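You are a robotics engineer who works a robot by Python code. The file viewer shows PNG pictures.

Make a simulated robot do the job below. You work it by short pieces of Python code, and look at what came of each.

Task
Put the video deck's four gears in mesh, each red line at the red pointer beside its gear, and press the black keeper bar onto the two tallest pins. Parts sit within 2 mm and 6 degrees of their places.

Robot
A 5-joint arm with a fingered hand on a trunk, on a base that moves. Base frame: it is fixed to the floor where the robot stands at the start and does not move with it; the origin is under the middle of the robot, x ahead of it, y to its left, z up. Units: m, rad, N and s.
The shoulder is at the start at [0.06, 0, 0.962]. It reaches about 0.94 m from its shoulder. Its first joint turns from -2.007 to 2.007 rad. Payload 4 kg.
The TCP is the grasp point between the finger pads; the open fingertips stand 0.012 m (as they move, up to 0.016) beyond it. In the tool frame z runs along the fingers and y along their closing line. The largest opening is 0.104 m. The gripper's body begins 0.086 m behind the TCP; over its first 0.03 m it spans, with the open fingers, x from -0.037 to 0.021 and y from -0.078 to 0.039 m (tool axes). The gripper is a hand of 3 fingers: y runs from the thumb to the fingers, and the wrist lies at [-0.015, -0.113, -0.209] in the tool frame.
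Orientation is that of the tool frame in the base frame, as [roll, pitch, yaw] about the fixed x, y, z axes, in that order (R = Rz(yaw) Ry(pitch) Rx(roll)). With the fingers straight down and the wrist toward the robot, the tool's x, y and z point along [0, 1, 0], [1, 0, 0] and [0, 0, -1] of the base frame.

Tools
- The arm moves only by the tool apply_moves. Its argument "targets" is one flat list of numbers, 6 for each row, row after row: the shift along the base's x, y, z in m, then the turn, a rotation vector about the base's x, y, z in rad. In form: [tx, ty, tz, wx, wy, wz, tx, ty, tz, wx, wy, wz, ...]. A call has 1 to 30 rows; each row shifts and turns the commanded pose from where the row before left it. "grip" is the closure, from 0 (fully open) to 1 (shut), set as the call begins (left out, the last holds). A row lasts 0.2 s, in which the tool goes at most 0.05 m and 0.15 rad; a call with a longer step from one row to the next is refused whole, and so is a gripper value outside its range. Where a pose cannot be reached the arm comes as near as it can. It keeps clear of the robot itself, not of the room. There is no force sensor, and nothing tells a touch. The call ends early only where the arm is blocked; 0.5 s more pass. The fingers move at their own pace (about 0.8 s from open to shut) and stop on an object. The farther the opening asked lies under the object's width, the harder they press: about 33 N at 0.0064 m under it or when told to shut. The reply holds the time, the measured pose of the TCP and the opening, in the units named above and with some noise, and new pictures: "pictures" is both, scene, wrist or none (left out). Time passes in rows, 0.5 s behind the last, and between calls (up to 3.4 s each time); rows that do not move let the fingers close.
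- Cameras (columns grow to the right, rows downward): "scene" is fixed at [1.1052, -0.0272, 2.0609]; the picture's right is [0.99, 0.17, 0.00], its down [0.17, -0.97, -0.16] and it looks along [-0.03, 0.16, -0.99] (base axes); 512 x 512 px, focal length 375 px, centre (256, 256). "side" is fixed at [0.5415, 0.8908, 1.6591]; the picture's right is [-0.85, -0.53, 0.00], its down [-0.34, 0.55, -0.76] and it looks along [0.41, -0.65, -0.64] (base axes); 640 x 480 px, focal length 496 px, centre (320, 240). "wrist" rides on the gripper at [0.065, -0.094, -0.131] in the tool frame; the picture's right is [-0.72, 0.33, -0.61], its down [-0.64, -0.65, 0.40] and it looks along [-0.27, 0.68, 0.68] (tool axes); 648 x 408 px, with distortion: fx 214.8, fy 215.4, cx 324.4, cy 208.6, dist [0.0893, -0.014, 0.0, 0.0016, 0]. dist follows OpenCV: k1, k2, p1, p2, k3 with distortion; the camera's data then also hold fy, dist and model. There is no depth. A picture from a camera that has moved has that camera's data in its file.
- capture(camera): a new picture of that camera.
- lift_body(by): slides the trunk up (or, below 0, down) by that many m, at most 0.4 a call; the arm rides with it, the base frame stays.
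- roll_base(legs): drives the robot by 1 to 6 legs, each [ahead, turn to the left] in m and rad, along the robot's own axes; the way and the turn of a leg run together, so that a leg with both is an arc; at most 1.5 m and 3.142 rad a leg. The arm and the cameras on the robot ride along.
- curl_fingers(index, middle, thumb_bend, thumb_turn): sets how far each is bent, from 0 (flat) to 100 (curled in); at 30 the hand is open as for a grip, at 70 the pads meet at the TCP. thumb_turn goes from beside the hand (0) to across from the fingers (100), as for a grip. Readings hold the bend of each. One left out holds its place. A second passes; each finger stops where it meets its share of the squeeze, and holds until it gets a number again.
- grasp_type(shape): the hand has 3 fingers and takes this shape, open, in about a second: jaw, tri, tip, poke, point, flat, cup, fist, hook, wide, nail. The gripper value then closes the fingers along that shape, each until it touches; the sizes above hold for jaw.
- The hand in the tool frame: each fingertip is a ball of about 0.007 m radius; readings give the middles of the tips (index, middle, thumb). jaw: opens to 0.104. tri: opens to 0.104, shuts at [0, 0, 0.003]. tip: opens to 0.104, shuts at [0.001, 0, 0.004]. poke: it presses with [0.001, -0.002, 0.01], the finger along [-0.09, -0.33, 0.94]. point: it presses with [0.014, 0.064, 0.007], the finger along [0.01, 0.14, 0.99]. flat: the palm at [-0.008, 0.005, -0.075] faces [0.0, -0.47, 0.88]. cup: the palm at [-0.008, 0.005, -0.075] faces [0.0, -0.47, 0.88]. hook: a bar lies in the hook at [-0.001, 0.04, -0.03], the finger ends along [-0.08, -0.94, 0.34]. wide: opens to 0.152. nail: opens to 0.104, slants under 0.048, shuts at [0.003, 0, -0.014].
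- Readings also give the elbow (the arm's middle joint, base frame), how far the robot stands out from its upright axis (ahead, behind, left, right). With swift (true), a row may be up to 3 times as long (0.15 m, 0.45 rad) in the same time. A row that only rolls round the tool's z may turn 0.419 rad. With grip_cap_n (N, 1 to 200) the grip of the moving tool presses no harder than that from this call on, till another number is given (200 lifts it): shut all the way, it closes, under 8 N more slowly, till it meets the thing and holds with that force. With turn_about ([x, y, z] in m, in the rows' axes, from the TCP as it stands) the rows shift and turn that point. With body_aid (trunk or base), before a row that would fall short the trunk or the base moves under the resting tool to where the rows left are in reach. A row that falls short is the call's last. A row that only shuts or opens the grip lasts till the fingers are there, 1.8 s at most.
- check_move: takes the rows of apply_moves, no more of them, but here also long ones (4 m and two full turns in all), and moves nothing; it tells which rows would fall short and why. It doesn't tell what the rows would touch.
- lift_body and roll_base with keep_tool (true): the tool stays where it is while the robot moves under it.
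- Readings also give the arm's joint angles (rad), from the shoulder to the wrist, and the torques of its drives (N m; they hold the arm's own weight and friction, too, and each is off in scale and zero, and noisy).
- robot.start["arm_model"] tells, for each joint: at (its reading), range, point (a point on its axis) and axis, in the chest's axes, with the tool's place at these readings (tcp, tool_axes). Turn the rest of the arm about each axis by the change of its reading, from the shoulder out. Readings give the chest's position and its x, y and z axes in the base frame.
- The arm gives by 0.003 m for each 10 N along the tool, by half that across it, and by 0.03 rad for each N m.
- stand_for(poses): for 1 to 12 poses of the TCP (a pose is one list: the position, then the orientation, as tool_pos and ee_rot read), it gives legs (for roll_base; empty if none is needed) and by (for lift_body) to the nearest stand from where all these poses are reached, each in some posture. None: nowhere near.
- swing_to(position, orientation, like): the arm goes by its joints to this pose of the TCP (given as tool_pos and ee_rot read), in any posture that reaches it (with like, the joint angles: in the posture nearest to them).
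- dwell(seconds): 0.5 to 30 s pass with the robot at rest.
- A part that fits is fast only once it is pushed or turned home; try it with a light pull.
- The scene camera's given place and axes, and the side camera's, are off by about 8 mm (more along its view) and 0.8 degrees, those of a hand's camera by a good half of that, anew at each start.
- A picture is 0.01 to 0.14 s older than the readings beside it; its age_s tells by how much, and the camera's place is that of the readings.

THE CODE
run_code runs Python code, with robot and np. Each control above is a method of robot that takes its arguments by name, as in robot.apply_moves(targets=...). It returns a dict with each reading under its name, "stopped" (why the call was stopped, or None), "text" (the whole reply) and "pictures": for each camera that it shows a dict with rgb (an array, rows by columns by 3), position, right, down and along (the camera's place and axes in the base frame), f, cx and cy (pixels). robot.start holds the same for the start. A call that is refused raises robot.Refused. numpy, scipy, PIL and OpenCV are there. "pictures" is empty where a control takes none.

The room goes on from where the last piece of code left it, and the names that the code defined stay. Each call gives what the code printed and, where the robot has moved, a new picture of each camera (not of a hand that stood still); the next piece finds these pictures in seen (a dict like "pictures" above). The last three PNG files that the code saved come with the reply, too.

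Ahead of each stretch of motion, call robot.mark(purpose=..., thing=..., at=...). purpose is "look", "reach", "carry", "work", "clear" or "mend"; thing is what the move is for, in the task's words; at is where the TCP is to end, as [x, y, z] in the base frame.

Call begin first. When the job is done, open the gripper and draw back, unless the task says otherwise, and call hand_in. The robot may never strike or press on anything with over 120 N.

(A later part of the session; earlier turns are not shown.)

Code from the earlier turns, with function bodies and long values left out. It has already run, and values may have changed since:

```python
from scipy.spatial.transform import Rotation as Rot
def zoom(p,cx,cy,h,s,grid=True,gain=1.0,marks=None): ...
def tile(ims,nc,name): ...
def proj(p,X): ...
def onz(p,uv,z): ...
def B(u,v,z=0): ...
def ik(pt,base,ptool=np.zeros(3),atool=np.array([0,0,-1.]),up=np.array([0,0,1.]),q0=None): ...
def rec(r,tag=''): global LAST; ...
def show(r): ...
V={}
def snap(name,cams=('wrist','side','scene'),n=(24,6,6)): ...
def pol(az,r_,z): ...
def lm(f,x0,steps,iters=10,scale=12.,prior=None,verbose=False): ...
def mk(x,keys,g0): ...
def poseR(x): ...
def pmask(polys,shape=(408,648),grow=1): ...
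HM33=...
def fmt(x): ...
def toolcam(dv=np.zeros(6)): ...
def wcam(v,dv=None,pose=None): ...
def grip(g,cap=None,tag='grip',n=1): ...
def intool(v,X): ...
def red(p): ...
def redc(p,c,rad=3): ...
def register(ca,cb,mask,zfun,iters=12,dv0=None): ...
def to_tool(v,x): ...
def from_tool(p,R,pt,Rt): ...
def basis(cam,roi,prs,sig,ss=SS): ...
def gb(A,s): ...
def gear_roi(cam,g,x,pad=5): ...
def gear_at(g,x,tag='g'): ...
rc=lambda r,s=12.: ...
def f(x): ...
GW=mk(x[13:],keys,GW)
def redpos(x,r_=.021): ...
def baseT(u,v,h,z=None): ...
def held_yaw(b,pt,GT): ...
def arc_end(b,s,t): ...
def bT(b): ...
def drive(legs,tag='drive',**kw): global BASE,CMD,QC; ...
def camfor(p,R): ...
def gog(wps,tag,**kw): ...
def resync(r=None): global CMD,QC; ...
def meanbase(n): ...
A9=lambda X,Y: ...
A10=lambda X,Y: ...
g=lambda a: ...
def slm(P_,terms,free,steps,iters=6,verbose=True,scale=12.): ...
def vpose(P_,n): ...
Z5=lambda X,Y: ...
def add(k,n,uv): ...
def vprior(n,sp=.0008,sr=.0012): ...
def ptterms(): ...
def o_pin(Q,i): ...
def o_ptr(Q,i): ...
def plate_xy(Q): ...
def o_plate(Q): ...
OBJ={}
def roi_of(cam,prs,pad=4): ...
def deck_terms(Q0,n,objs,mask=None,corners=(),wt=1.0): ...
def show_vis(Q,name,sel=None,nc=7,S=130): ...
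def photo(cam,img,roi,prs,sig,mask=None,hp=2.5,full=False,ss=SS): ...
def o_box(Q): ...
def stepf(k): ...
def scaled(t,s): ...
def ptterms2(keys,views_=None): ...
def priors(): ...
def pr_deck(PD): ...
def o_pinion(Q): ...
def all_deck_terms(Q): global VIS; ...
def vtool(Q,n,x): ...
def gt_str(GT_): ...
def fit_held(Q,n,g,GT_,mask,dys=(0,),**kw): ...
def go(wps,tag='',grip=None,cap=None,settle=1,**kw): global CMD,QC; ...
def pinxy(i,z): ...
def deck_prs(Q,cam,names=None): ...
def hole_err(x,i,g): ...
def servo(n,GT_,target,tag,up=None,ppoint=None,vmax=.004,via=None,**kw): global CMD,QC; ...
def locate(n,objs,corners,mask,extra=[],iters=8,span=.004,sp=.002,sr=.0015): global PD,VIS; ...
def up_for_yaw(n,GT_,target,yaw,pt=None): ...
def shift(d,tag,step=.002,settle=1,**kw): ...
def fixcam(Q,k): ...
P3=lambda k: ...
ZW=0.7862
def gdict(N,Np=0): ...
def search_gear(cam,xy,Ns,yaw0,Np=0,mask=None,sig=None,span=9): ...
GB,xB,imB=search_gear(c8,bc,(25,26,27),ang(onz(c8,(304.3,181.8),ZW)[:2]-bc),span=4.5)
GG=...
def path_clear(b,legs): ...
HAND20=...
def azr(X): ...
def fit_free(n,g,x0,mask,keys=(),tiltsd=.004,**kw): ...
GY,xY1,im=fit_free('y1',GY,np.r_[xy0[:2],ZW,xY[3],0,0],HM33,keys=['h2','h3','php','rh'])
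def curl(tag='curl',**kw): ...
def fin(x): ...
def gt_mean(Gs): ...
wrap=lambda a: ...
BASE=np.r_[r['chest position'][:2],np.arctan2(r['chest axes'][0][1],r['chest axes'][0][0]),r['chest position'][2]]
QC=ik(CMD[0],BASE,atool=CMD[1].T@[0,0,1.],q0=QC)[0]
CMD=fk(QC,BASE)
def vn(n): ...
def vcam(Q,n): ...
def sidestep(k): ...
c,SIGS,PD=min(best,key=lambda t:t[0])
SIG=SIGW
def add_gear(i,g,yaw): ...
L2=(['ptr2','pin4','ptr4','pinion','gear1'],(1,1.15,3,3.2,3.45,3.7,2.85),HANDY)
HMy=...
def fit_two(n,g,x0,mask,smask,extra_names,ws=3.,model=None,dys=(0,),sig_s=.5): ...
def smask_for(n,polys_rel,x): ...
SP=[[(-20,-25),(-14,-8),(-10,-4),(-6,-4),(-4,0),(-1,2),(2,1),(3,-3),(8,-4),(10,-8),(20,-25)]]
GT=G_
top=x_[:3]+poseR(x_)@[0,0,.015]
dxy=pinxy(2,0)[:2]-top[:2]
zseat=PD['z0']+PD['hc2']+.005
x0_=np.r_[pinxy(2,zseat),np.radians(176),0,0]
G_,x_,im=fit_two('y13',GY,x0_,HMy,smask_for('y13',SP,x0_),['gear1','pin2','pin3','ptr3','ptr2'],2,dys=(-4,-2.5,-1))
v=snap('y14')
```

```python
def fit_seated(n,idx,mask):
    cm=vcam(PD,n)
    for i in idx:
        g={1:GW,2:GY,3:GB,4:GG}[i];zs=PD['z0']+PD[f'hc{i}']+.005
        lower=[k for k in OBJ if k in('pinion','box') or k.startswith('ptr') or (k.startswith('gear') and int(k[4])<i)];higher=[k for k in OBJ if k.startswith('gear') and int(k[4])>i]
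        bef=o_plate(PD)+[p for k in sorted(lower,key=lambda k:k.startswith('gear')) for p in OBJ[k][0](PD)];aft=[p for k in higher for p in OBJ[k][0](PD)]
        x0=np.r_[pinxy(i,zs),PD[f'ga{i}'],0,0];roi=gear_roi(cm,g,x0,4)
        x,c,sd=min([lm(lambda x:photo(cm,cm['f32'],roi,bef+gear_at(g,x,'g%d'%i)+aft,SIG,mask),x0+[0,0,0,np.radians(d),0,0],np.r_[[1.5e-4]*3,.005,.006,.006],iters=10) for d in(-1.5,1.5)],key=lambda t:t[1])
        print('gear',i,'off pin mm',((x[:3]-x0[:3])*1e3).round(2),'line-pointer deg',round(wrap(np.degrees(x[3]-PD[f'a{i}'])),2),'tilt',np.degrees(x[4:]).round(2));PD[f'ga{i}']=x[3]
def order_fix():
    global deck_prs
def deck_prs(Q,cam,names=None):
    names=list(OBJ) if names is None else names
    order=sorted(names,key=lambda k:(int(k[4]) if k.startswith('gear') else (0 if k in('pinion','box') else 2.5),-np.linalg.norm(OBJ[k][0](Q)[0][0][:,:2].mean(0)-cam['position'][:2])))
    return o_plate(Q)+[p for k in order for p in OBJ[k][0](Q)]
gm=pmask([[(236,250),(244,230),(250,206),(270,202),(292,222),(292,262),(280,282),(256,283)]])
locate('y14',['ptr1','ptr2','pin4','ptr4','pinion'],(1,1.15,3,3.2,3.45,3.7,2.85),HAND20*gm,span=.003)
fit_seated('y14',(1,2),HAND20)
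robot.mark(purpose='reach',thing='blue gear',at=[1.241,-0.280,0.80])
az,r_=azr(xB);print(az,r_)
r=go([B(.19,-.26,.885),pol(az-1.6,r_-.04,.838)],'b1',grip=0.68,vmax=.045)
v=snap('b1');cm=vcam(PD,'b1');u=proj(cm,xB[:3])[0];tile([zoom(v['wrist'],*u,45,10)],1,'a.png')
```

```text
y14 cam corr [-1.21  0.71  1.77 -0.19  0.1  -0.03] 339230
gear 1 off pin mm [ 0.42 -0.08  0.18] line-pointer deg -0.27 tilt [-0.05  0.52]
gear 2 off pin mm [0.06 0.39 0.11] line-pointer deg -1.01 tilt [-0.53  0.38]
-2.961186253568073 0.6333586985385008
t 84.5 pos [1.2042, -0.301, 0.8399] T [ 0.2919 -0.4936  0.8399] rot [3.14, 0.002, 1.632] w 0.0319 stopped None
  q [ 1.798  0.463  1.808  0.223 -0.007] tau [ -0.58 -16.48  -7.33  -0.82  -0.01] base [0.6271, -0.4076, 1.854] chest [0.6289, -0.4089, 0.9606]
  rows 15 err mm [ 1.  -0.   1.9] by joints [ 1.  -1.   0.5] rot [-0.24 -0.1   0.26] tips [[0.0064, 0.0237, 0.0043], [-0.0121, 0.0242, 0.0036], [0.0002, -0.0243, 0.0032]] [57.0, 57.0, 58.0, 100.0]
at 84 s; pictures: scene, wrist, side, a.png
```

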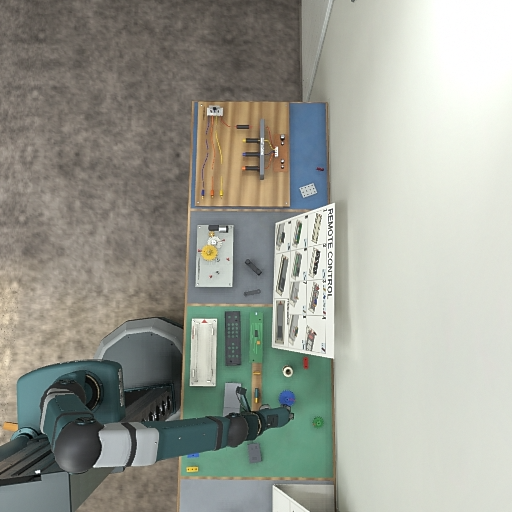

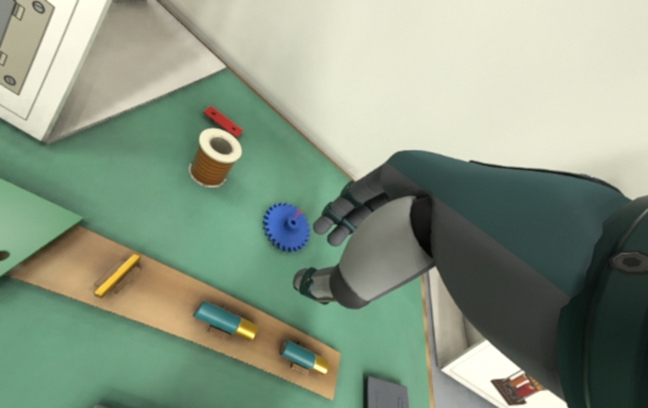

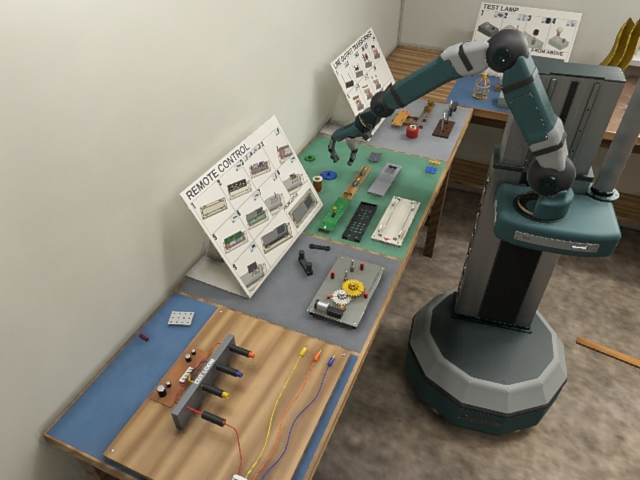

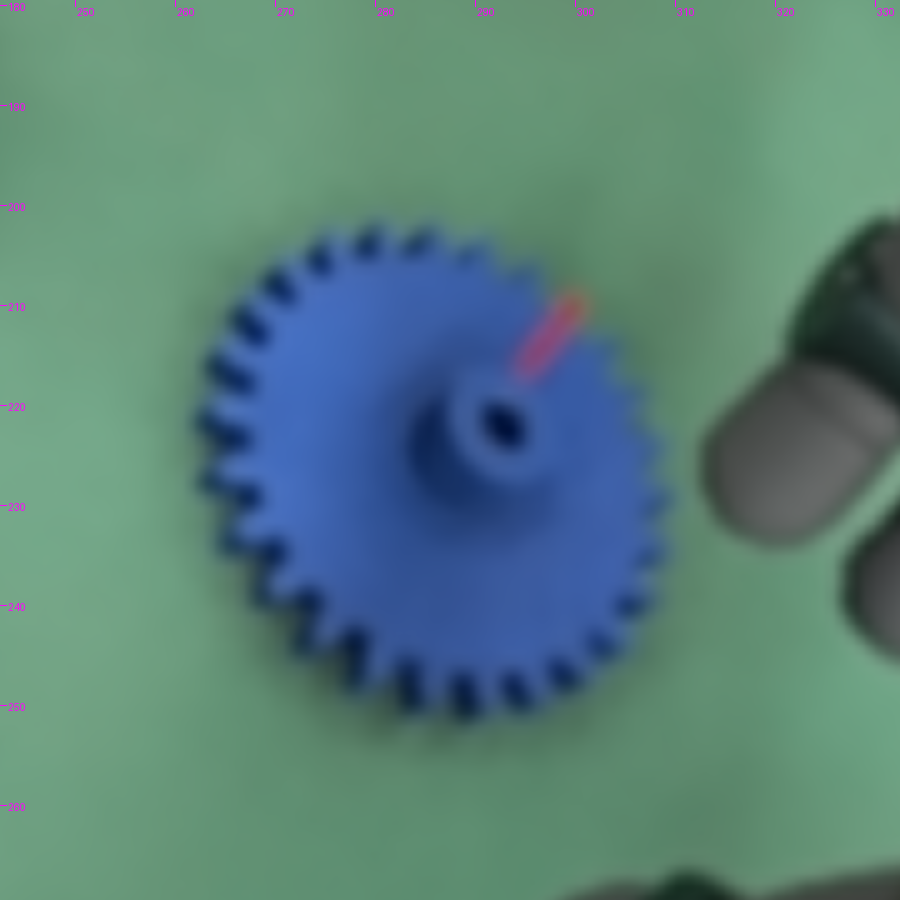

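```python
GB['h3']=GB['h1']+.009;cm=vcam(PD,'b1');xy0=onz(cm,(286.0,226.3),ZW);print(xy0)
GB,xB1,im1=fit_free('b1',GB,np.r_[xy0[:2],ZW,xB[3],0,0],HM33,keys=['h3','rh'])
hubh=GB['h3']-GB['h1'];hub=xB1[:3]+[0,0,hubh];PT=np.array([-0.0028,0.0003,0.0])
az,r_=azr(hub)
r=go([pol(az-.4,r_-.012,hub[2]+.026),hub+[0,0,.018]],'b2',ptool=PT,cyl=False,vmax=.02)
v=snap('b2');_,xB2,im=fit_free('b2',GB,xB1,HM33);tile(im1+im,3,'a.png')
print('in tool',vtool(PD,'b2',xB2)[0]*1e3,'cmd',CMD[0],'fk',vpose(PD,'b2')[0])
```

```text
[ 1.2378 -0.2789  0.7862]
b1 108001 xyz [ 1.2403 -0.2803  0.7871] yaw -1.59 tilt [-0.1   0.01] {'h3': np.float64(6.76), 'rh': np.float64(7.45)}
t 85.6 pos [1.2401, -0.2791, 0.809] T [ 0.3309 -0.4779  0.809 ] rot [-3.141, 0.003, 1.667] w 0.0319 stopped None
  q [ 1.765  0.606  1.665  0.227 -0.007] tau [ -0.99 -18.61  -7.18  -0.81   0.07] base [0.6271, -0.4076, 1.854] chest [0.6288, -0.4088, 0.9606]
  rows 5 err mm [ 0.3 -1.5  1.3] by joints [ 0.4 -1.4  1. ] rot [-0.26  0.12  0.22] tips [[0.0064, 0.0237, 0.0043], [-0.0121, 0.0242, 0.0036], [0.0002, -0.0243, 0.0032]] [57.0, 57.0, 58.0, 100.0]
b2 93918 xyz [ 1.2416 -0.2796  0.7855] yaw -1.51 tilt [-0.03  0.01] {}
in tool [-0.7021  1.4087 23.189 ] cmd [ 1.2398 -0.2776  0.8077] fk [ 1.2402 -0.279   0.8087]
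at 86 s; pictures: scene, wrist, side, a.png
```

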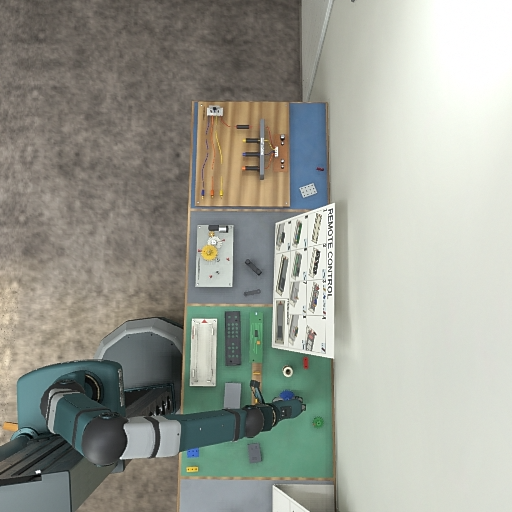

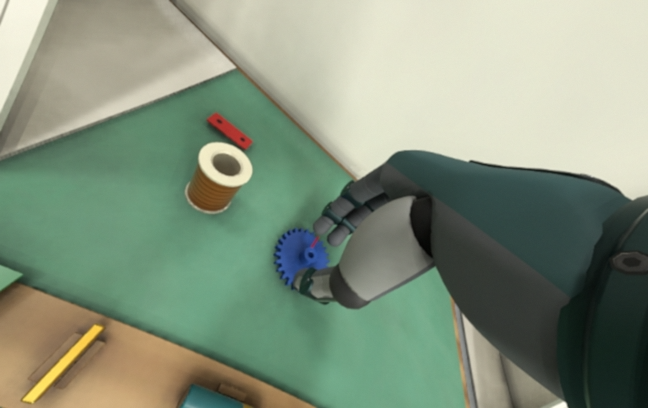

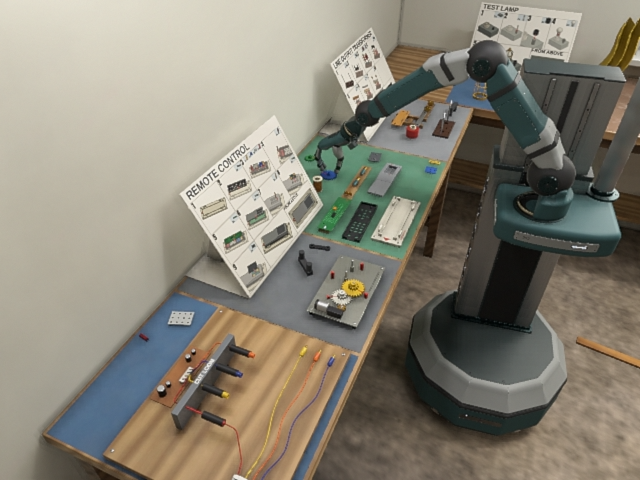

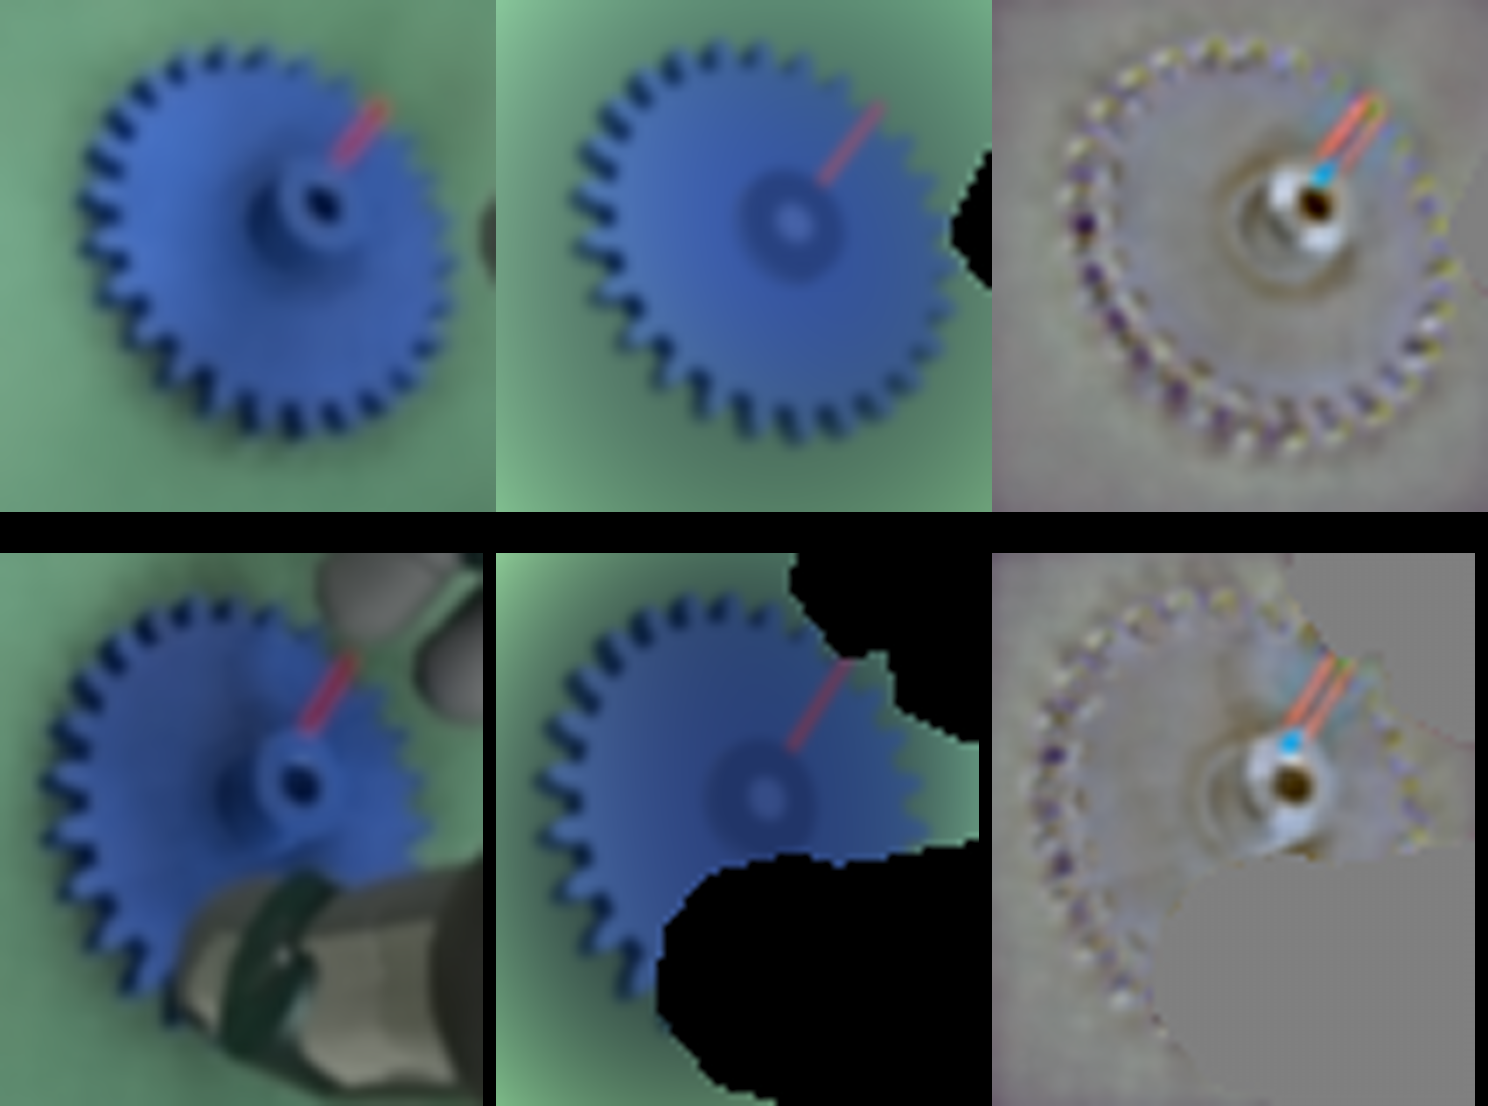

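```python
GB['h3']=GB['h1']+.011;GB['rh']=GW['rh']
g1,xB1,im1=fit_free('b1',GB,xB1,HM33,keys=['h3']);g2,xB2,im=fit_free('b2',GB,xB2,HM33,keys=['h3']);tile(im1+im,3,'a.png')
GB['h3']=(g1['h3']+g2['h3'])/2;print('hub above wheel',GB['h3']-GB['h1'],'in tool',vtool(PD,'b2',xB2)[0]*1e3)
```

```text
b1 73383 xyz [ 1.2411 -0.2805  0.7861] yaw -1.50 tilt [-0.13  0.01] {'h3': np.float64(13.19)}
b2 57780 xyz [ 1.2418 -0.2797  0.7852] yaw -1.61 tilt [0.01 0.04] {'h3': np.float64(13.24)}
hub above wheel 0.009077708856141307 in tool [-0.8154  1.5728 23.5165]
at 86 s; pictures: a.png
```

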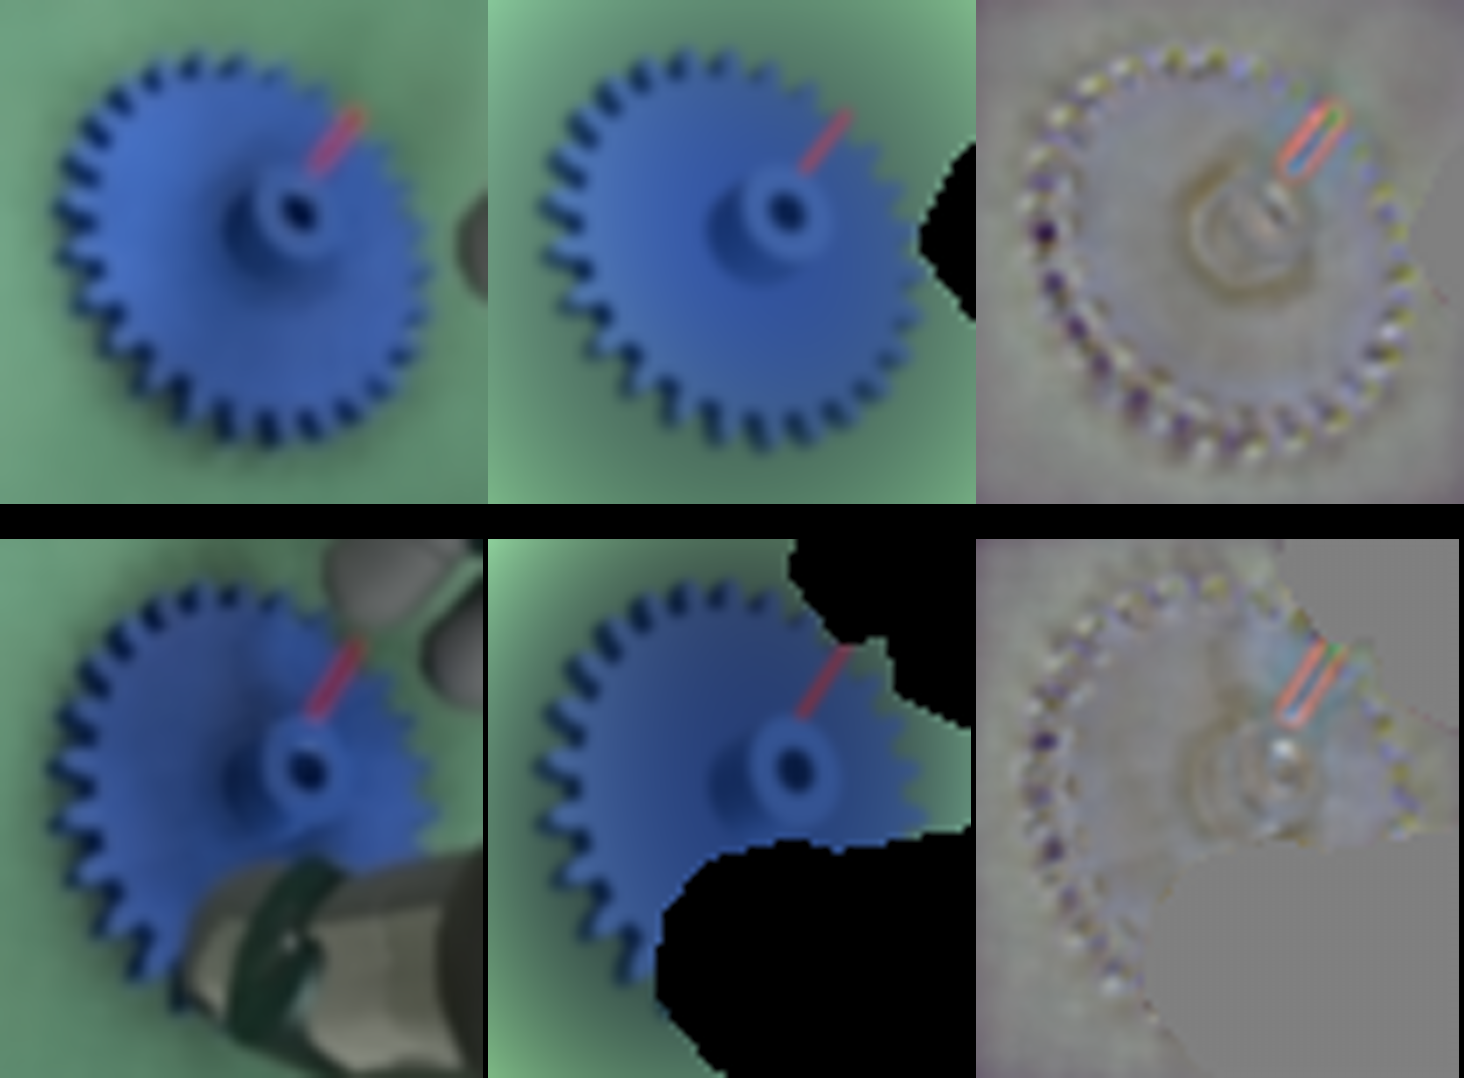

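```python
AX=np.array([0,np.sin(np.radians(3.5)),-np.cos(np.radians(3.5))]);PG=np.array([-.0019,-.0010,.0016])
Rax=Rot.from_rotvec([np.radians(3.5),0,0]).as_matrix();Rax=np.c_[[1,0,0],np.cross(AX,[1,0,0]),AX]
hub=xB2[:3]+[0,0,.0091]
r=servo('b2',(PG,Rax),hub,'b3',via=[hub+[0,0,.007]],vmax=.005,grip=0.78)
v3=snap('b3');HM23=HM33*pmask([[(295,276),(298,266),(306,259),(320,261),(340,260),(340,300),(305,292)],[(308,230),(314,221),(330,200),(345,250),(326,250),(322,238),(312,239)]])
_,xB3,im=fit_free('b3',GB,xB2,HM23);G3=vtool(PD,'b3',xB3);top=G3[0]+G3[1][:,2]*.0091;print(gt_str(G3),'hub top',top*1e3)
if np.abs(top-PG).max()<.0013:
    r=grip(0.945,7);v=snap('b4')
else: v=v3
tile([zoom(v3['wrist'],310,250,45,9),zoom(v['wrist'],310,250,45,9)],2,'a.png')
```

```text
offset seen-commanded mm [ 0.42 -1.41  1.03] deg [-0.26  0.12  0.22] yaw will be 95.3
t 86.9 pos [1.2413, -0.2786, 0.7991] T [ 0.3321 -0.4776  0.7991] rot [3.076, 0.002, 1.666] w 0.0249 stopped None
  q [ 1.763  0.613  1.723  0.093 -0.002] tau [ -0.98 -16.18  -6.55  -0.42   0.  ] base [0.6271, -0.4076, 1.854] chest [0.6287, -0.4088, 0.9607]
  rows 5 err mm [-0.8 -2.3  4.2] by joints [ 0.3 -1.   1.8] rot [-0.31 -0.21  0.32] tips [[0.0058, 0.0184, 0.0044], [-0.0103, 0.0196, 0.0034], [-0.0006, -0.019, 0.0033]] [61.0, 61.0, 60.0, 100.0]
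b3 51153 xyz [ 1.2423 -0.2798  0.7846] yaw -1.54 tilt [-0.01  0.02] {}
tool xyz [-2.51 -1.16 12.06] yaw -96.95 tilt [ 3.84 -0.08] hub top [-2.5215 -0.5526  2.9801]
at 87 s; pictures: scene, wrist, side, a.png
```

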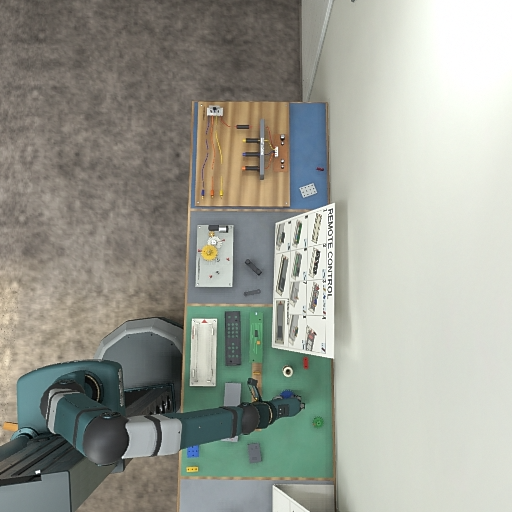

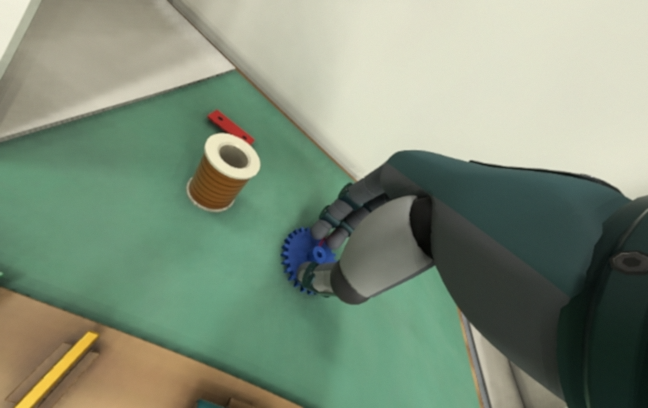

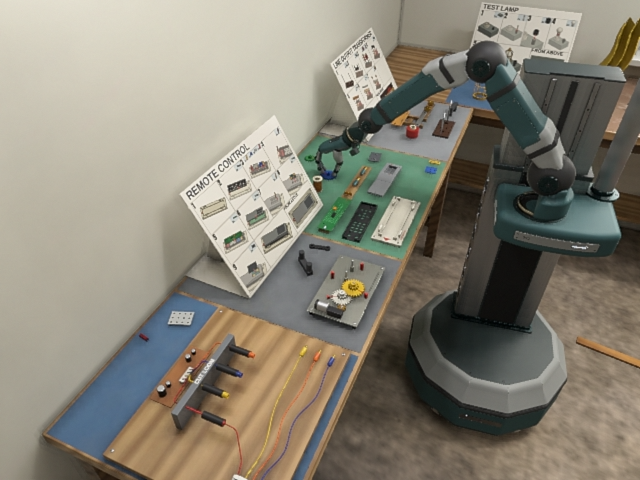

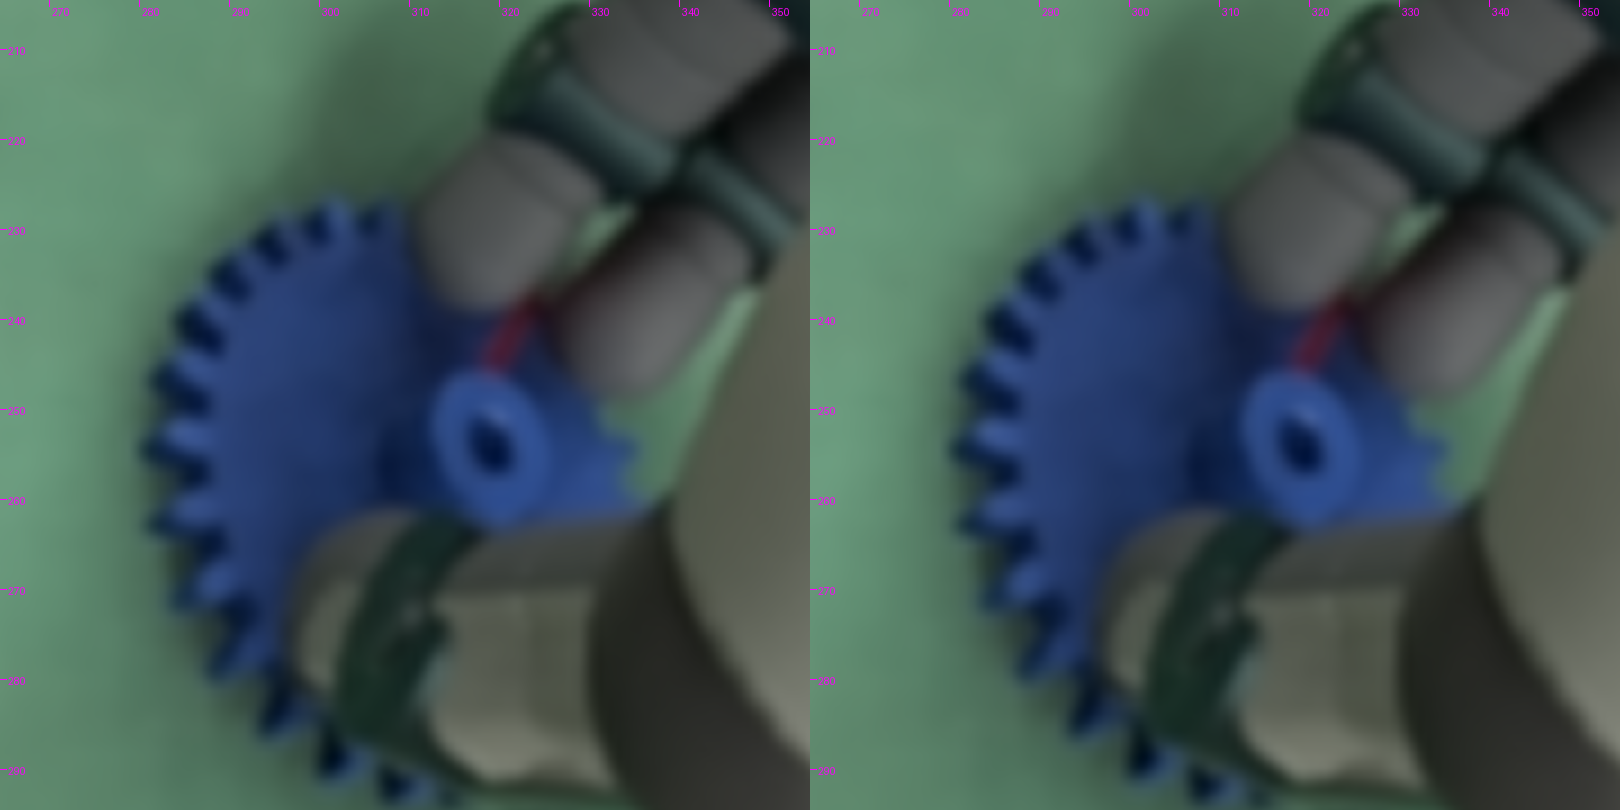

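```python
d=np.array([0,0,.0009])
r=rec(robot.apply_moves(targets=[0,0,.0009,0,0,0]+[0.0]*6*4,grip=0.945,grip_cap_n=7),'b4');CMD=(CMD[0]+d,CMD[1]);QC=ik(CMD[0],BASE,atool=CMD[1].T@[0,0,1.],q0=QC)[0];show(r);print(r['fingertips'],r['bend'])
v4=snap('b4');G4,x_,im4=fit_held(PD,'b4',GB,(G3[0]+[.0005,-.0005,-.0004],G3[1]),HMy,dys=(0,-3,3))
tile([zoom(v4['wrist'],310,250,45,9),zoom(red(v4['wrist']),310,250,45,9)],2,'a.png');tile(im4,3,'b.png')
```

```text
t 88.9 pos [1.2412, -0.2786, 0.7992] T [ 0.332  -0.4776  0.7992] rot [3.076, 0.003, 1.666] w 0.0074 stopped None
  q [ 1.763  0.613  1.723  0.093 -0.002] tau [ -0.7  -17.99  -7.    -0.75   0.03] base [0.6271, -0.4076, 1.854] chest [0.6288, -0.4088, 0.9606]
[[0.006, 0.0068, 0.0036], [-0.0113, 0.0101, 0.0036], [-0.0001, -0.0112, 0.0026]] [70.0, 68.0, 66.0, 100.0]
b4 56936 xyz [ 1.2431 -0.2816  0.7832] yaw -5.88 tilt [-0.28  0.11] tool xyz [-4.33 -0.66 13.5 ] yaw -101.28 tilt [3.96 0.19]
at 89 s; pictures: scene, wrist, side, a.png, b.png
```

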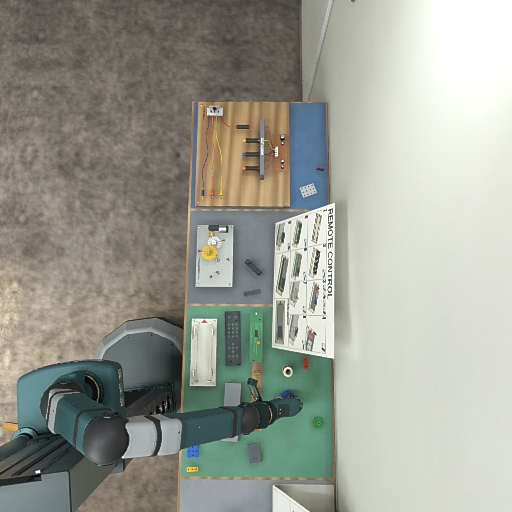

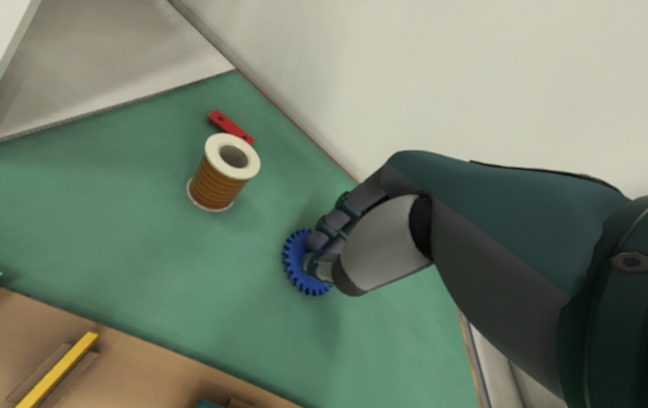

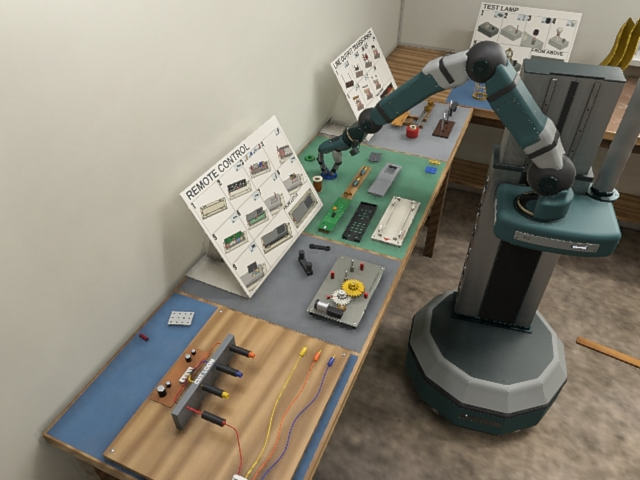

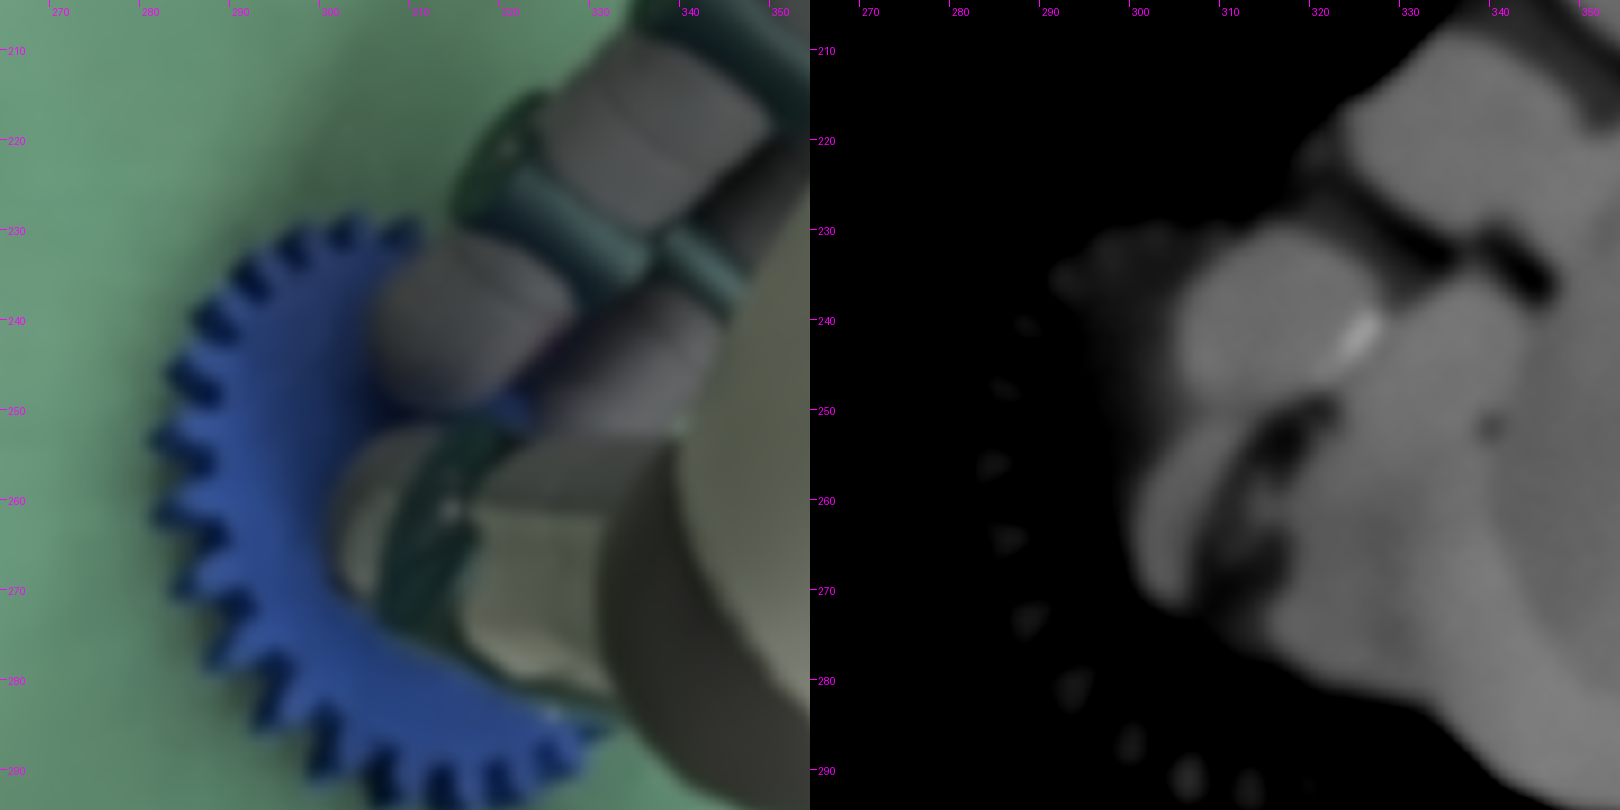

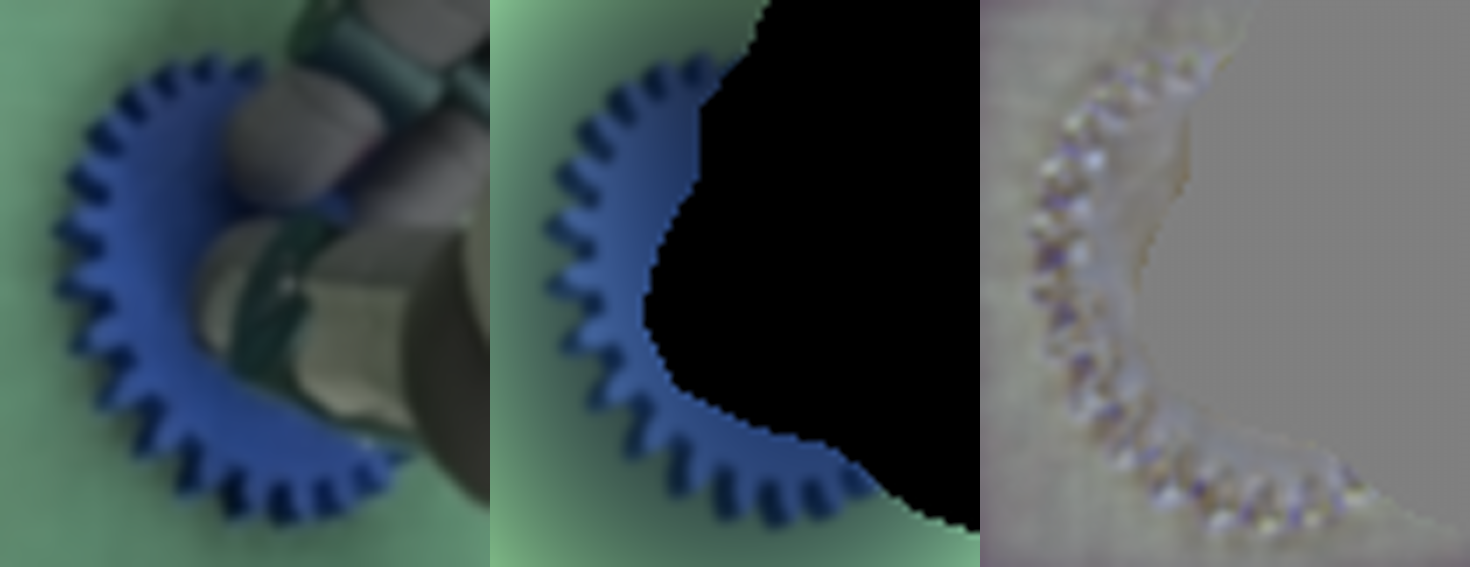

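```python
keys=['h1','td','wr','wp','wt','ro'];hubh=.0091
cams={n:vcam(PD,n) for n in('b1','b2','b3','b4')};msk={'b1':HM33,'b2':HM33,'b3':HM23,'b4':HMy}
xs={'b1':xB1,'b2':xB2,'b3':xB3,'b4':x_};rois={n:gear_roi(cams[n],GB,xs[n]) for n in cams}
Q={k:GB[k] for k in keys}
for n in cams:
    zfix=0.7859;d=xs[n][:3]-cams[n]['position'];X=cams[n]['position']+d*(zfix-cams[n]['position'][2])/d[2]
    Q.update({n+'x':X[0],n+'y':X[1],n+'z':zfix,n+'a':xs[n][3]})
def gq(Q): g=mk([Q[k] for k in keys],keys,GB);g['h3']=g['h1']+hubh;return g
tm=[(lambda Q,n=n:photo(cams[n],cams[n]['f32'],rois[n],gear_at(gq(Q),np.array([Q[n+'x'],Q[n+'y'],Q[n+'z'],Q[n+'a'],0,0])),SIG,msk[n]),keys+[n+a for a in'xyza'],True) for n in cams]
tm.append((lambda Q:40*np.r_[[(Q[n+'z']-.7859)/.0004 for n in('b1','b2','b3')],(Q['b3z']-Q['b4z'])/.0001],[n+'z' for n in cams],False))
Q,c,sd=slm(Q,tm,list(Q),lambda k:.005 if k[-1]=='a' else 1.5e-4,iters=10,verbose=False)
print(c,{k:round(float(np.degrees(v) if k[-1]=='a' else v*1e3),2) for k,v in Q.items()})
GB=gq(Q)
x4_=np.array([Q['b4x'],Q['b4y'],Q['b4z'],Q['b4a'],0,0]);G4=vtool(PD,'b4',x4_);print(gt_str(G4))
_,xx,im=fit_held(PD,'b4',GB,G4,HMy);tile(im,3,'b.png')
mk_=[tuple(proj(cams['b4'],x4_[:3]+r_*np.array([np.cos(x4_[3]+k*2*np.pi/26),np.sin(x4_[3]+k*2*np.pi/26),0]))[0])+(col,) for k,col in((-1,(0,0,255)),(0,(0,255,0)),(1,(255,255,0))) for r_ in np.arange(.012,.028,.002)]
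tile([zoom(red(V['b4']['wrist']),322,243,16,20,marks=mk_)],1,'a.png')
```

```text
193441.10558675416 {'h1': 5.01, 'td': 3.73, 'wr': 3.05, 'wp': 3.35, 'wt': 1.0, 'ro': 27.42, 'b1x': 1241.38, 'b1y': -280.46, 'b1z': 785.84, 'b1a': -1.37, 'b2x': 1241.38, 'b2y': -279.41, 'b2z': 785.98, 'b2a': -1.53, 'b3x': 1241.44, 'b3y': -279.33, 'b3z': 785.82, 'b3a': -1.69, 'b4x': 1241.28, 'b4y': -280.57, 'b4z': 785.81, 'b4a': -5.66}
tool xyz [-3.13 -2.19 10.77] yaw -101.06 tilt [ 3.81 -0.08]
b4 40638 xyz [ 1.2415 -0.2807  0.7857] yaw -5.73 tilt [-0.36 -0.26] tool xyz [-3.26 -2.03 10.93] yaw -101.12 tilt [3.59 0.3 ]
at 89 s; pictures: b.png, a.png
```

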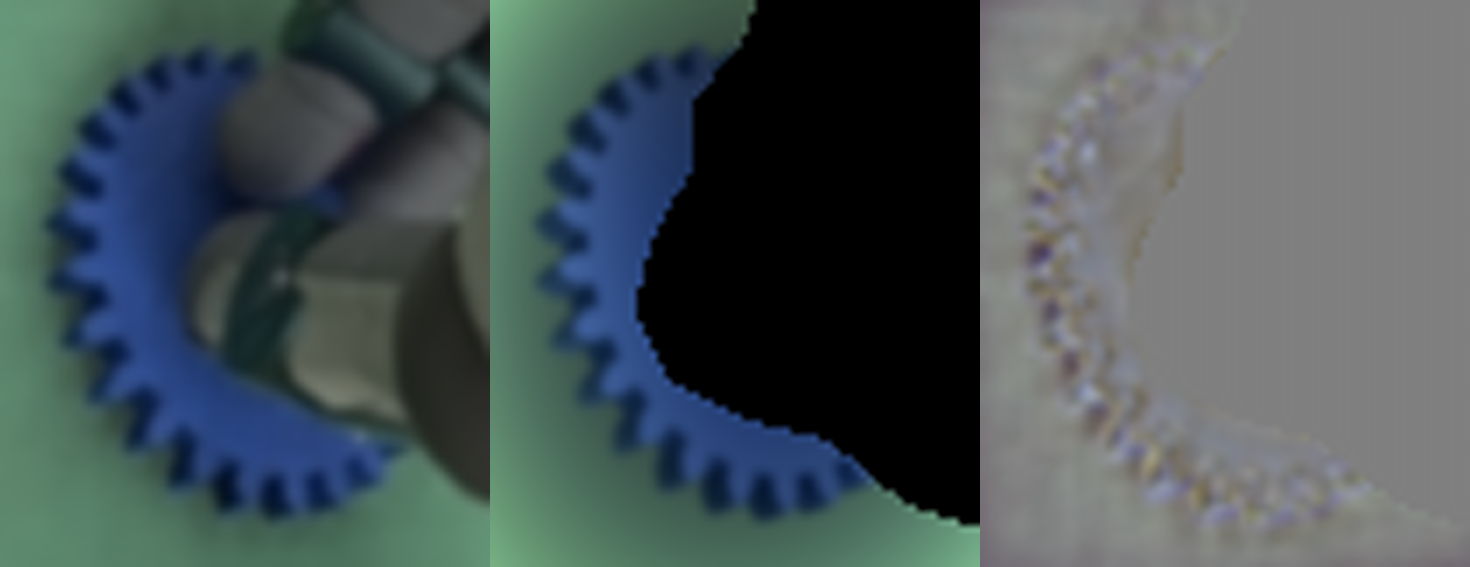

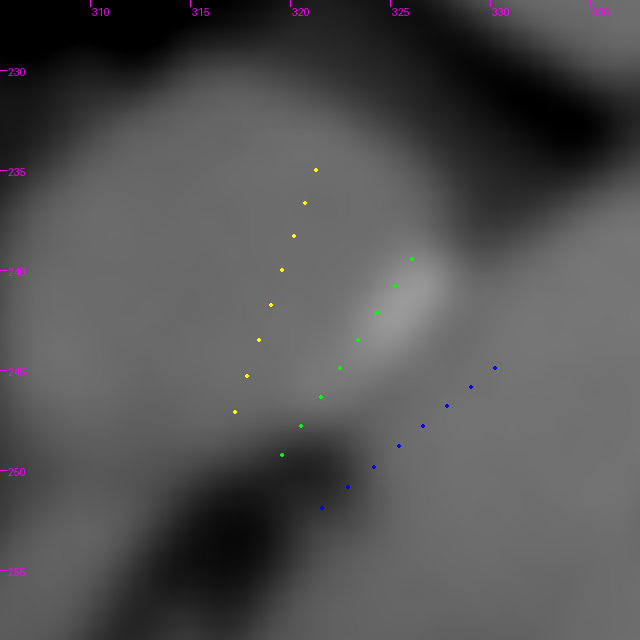

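```python
robot.mark(purpose='carry',thing='blue gear',at=[0.944,0.127,0.83])
GT=G4;az,r_=azr(CMD[0]);zc=CMD[0][2]-.011
r=gog([pol(az,r_-.002,zc+.012),pol(az,r_-.015,zc+.05),pol(az+5,.53,.865),pol(5,.445,.865)],'b5',vmax=.035)
v=snap('b5');G_,x_,im=fit_held(PD,'b5',GB,GT,HMy,dys=(0,-3,3));tile(im,3,'a.png')
tile([zoom(v['wrist'],310,255,45,9),zoom(red(v['wrist']),310,255,45,9)],2,'b.png')
```

```text
t 91.6 pos [1.0432, -0.2381, 0.878] T [ 0.1433 -0.4053  0.878 ] rot [3.069, 0.007, 1.799] w 0.0058 stopped None
  q [ 1.634  0.005  2.344  0.073 -0.01 ] tau [-1.16 -8.32 -7.72 -0.73  0.07] base [0.6271, -0.4076, 1.854] chest [0.6289, -0.4088, 0.9606]
  rows 12 err mm [-0.5 -1.1  2.1] by joints [ 0.4 -1.5  1.1] rot [-0.2  -0.46  0.18] tips [[0.0058, 0.0099, 0.004], [-0.0113, 0.0101, 0.0036], [0.0004, -0.0111, 0.0026]] [68.0, 68.0, 68.0, 100.0]
b5 316694 xyz [ 1.0404 -0.2404  0.8696] yaw -3.21 tilt [-3.61  3.35] tool xyz [-1.   -4.62  7.05] yaw -106.24 tilt [8.29 2.38]
at 92 s; pictures: scene, wrist, side, a.png, b.png
```

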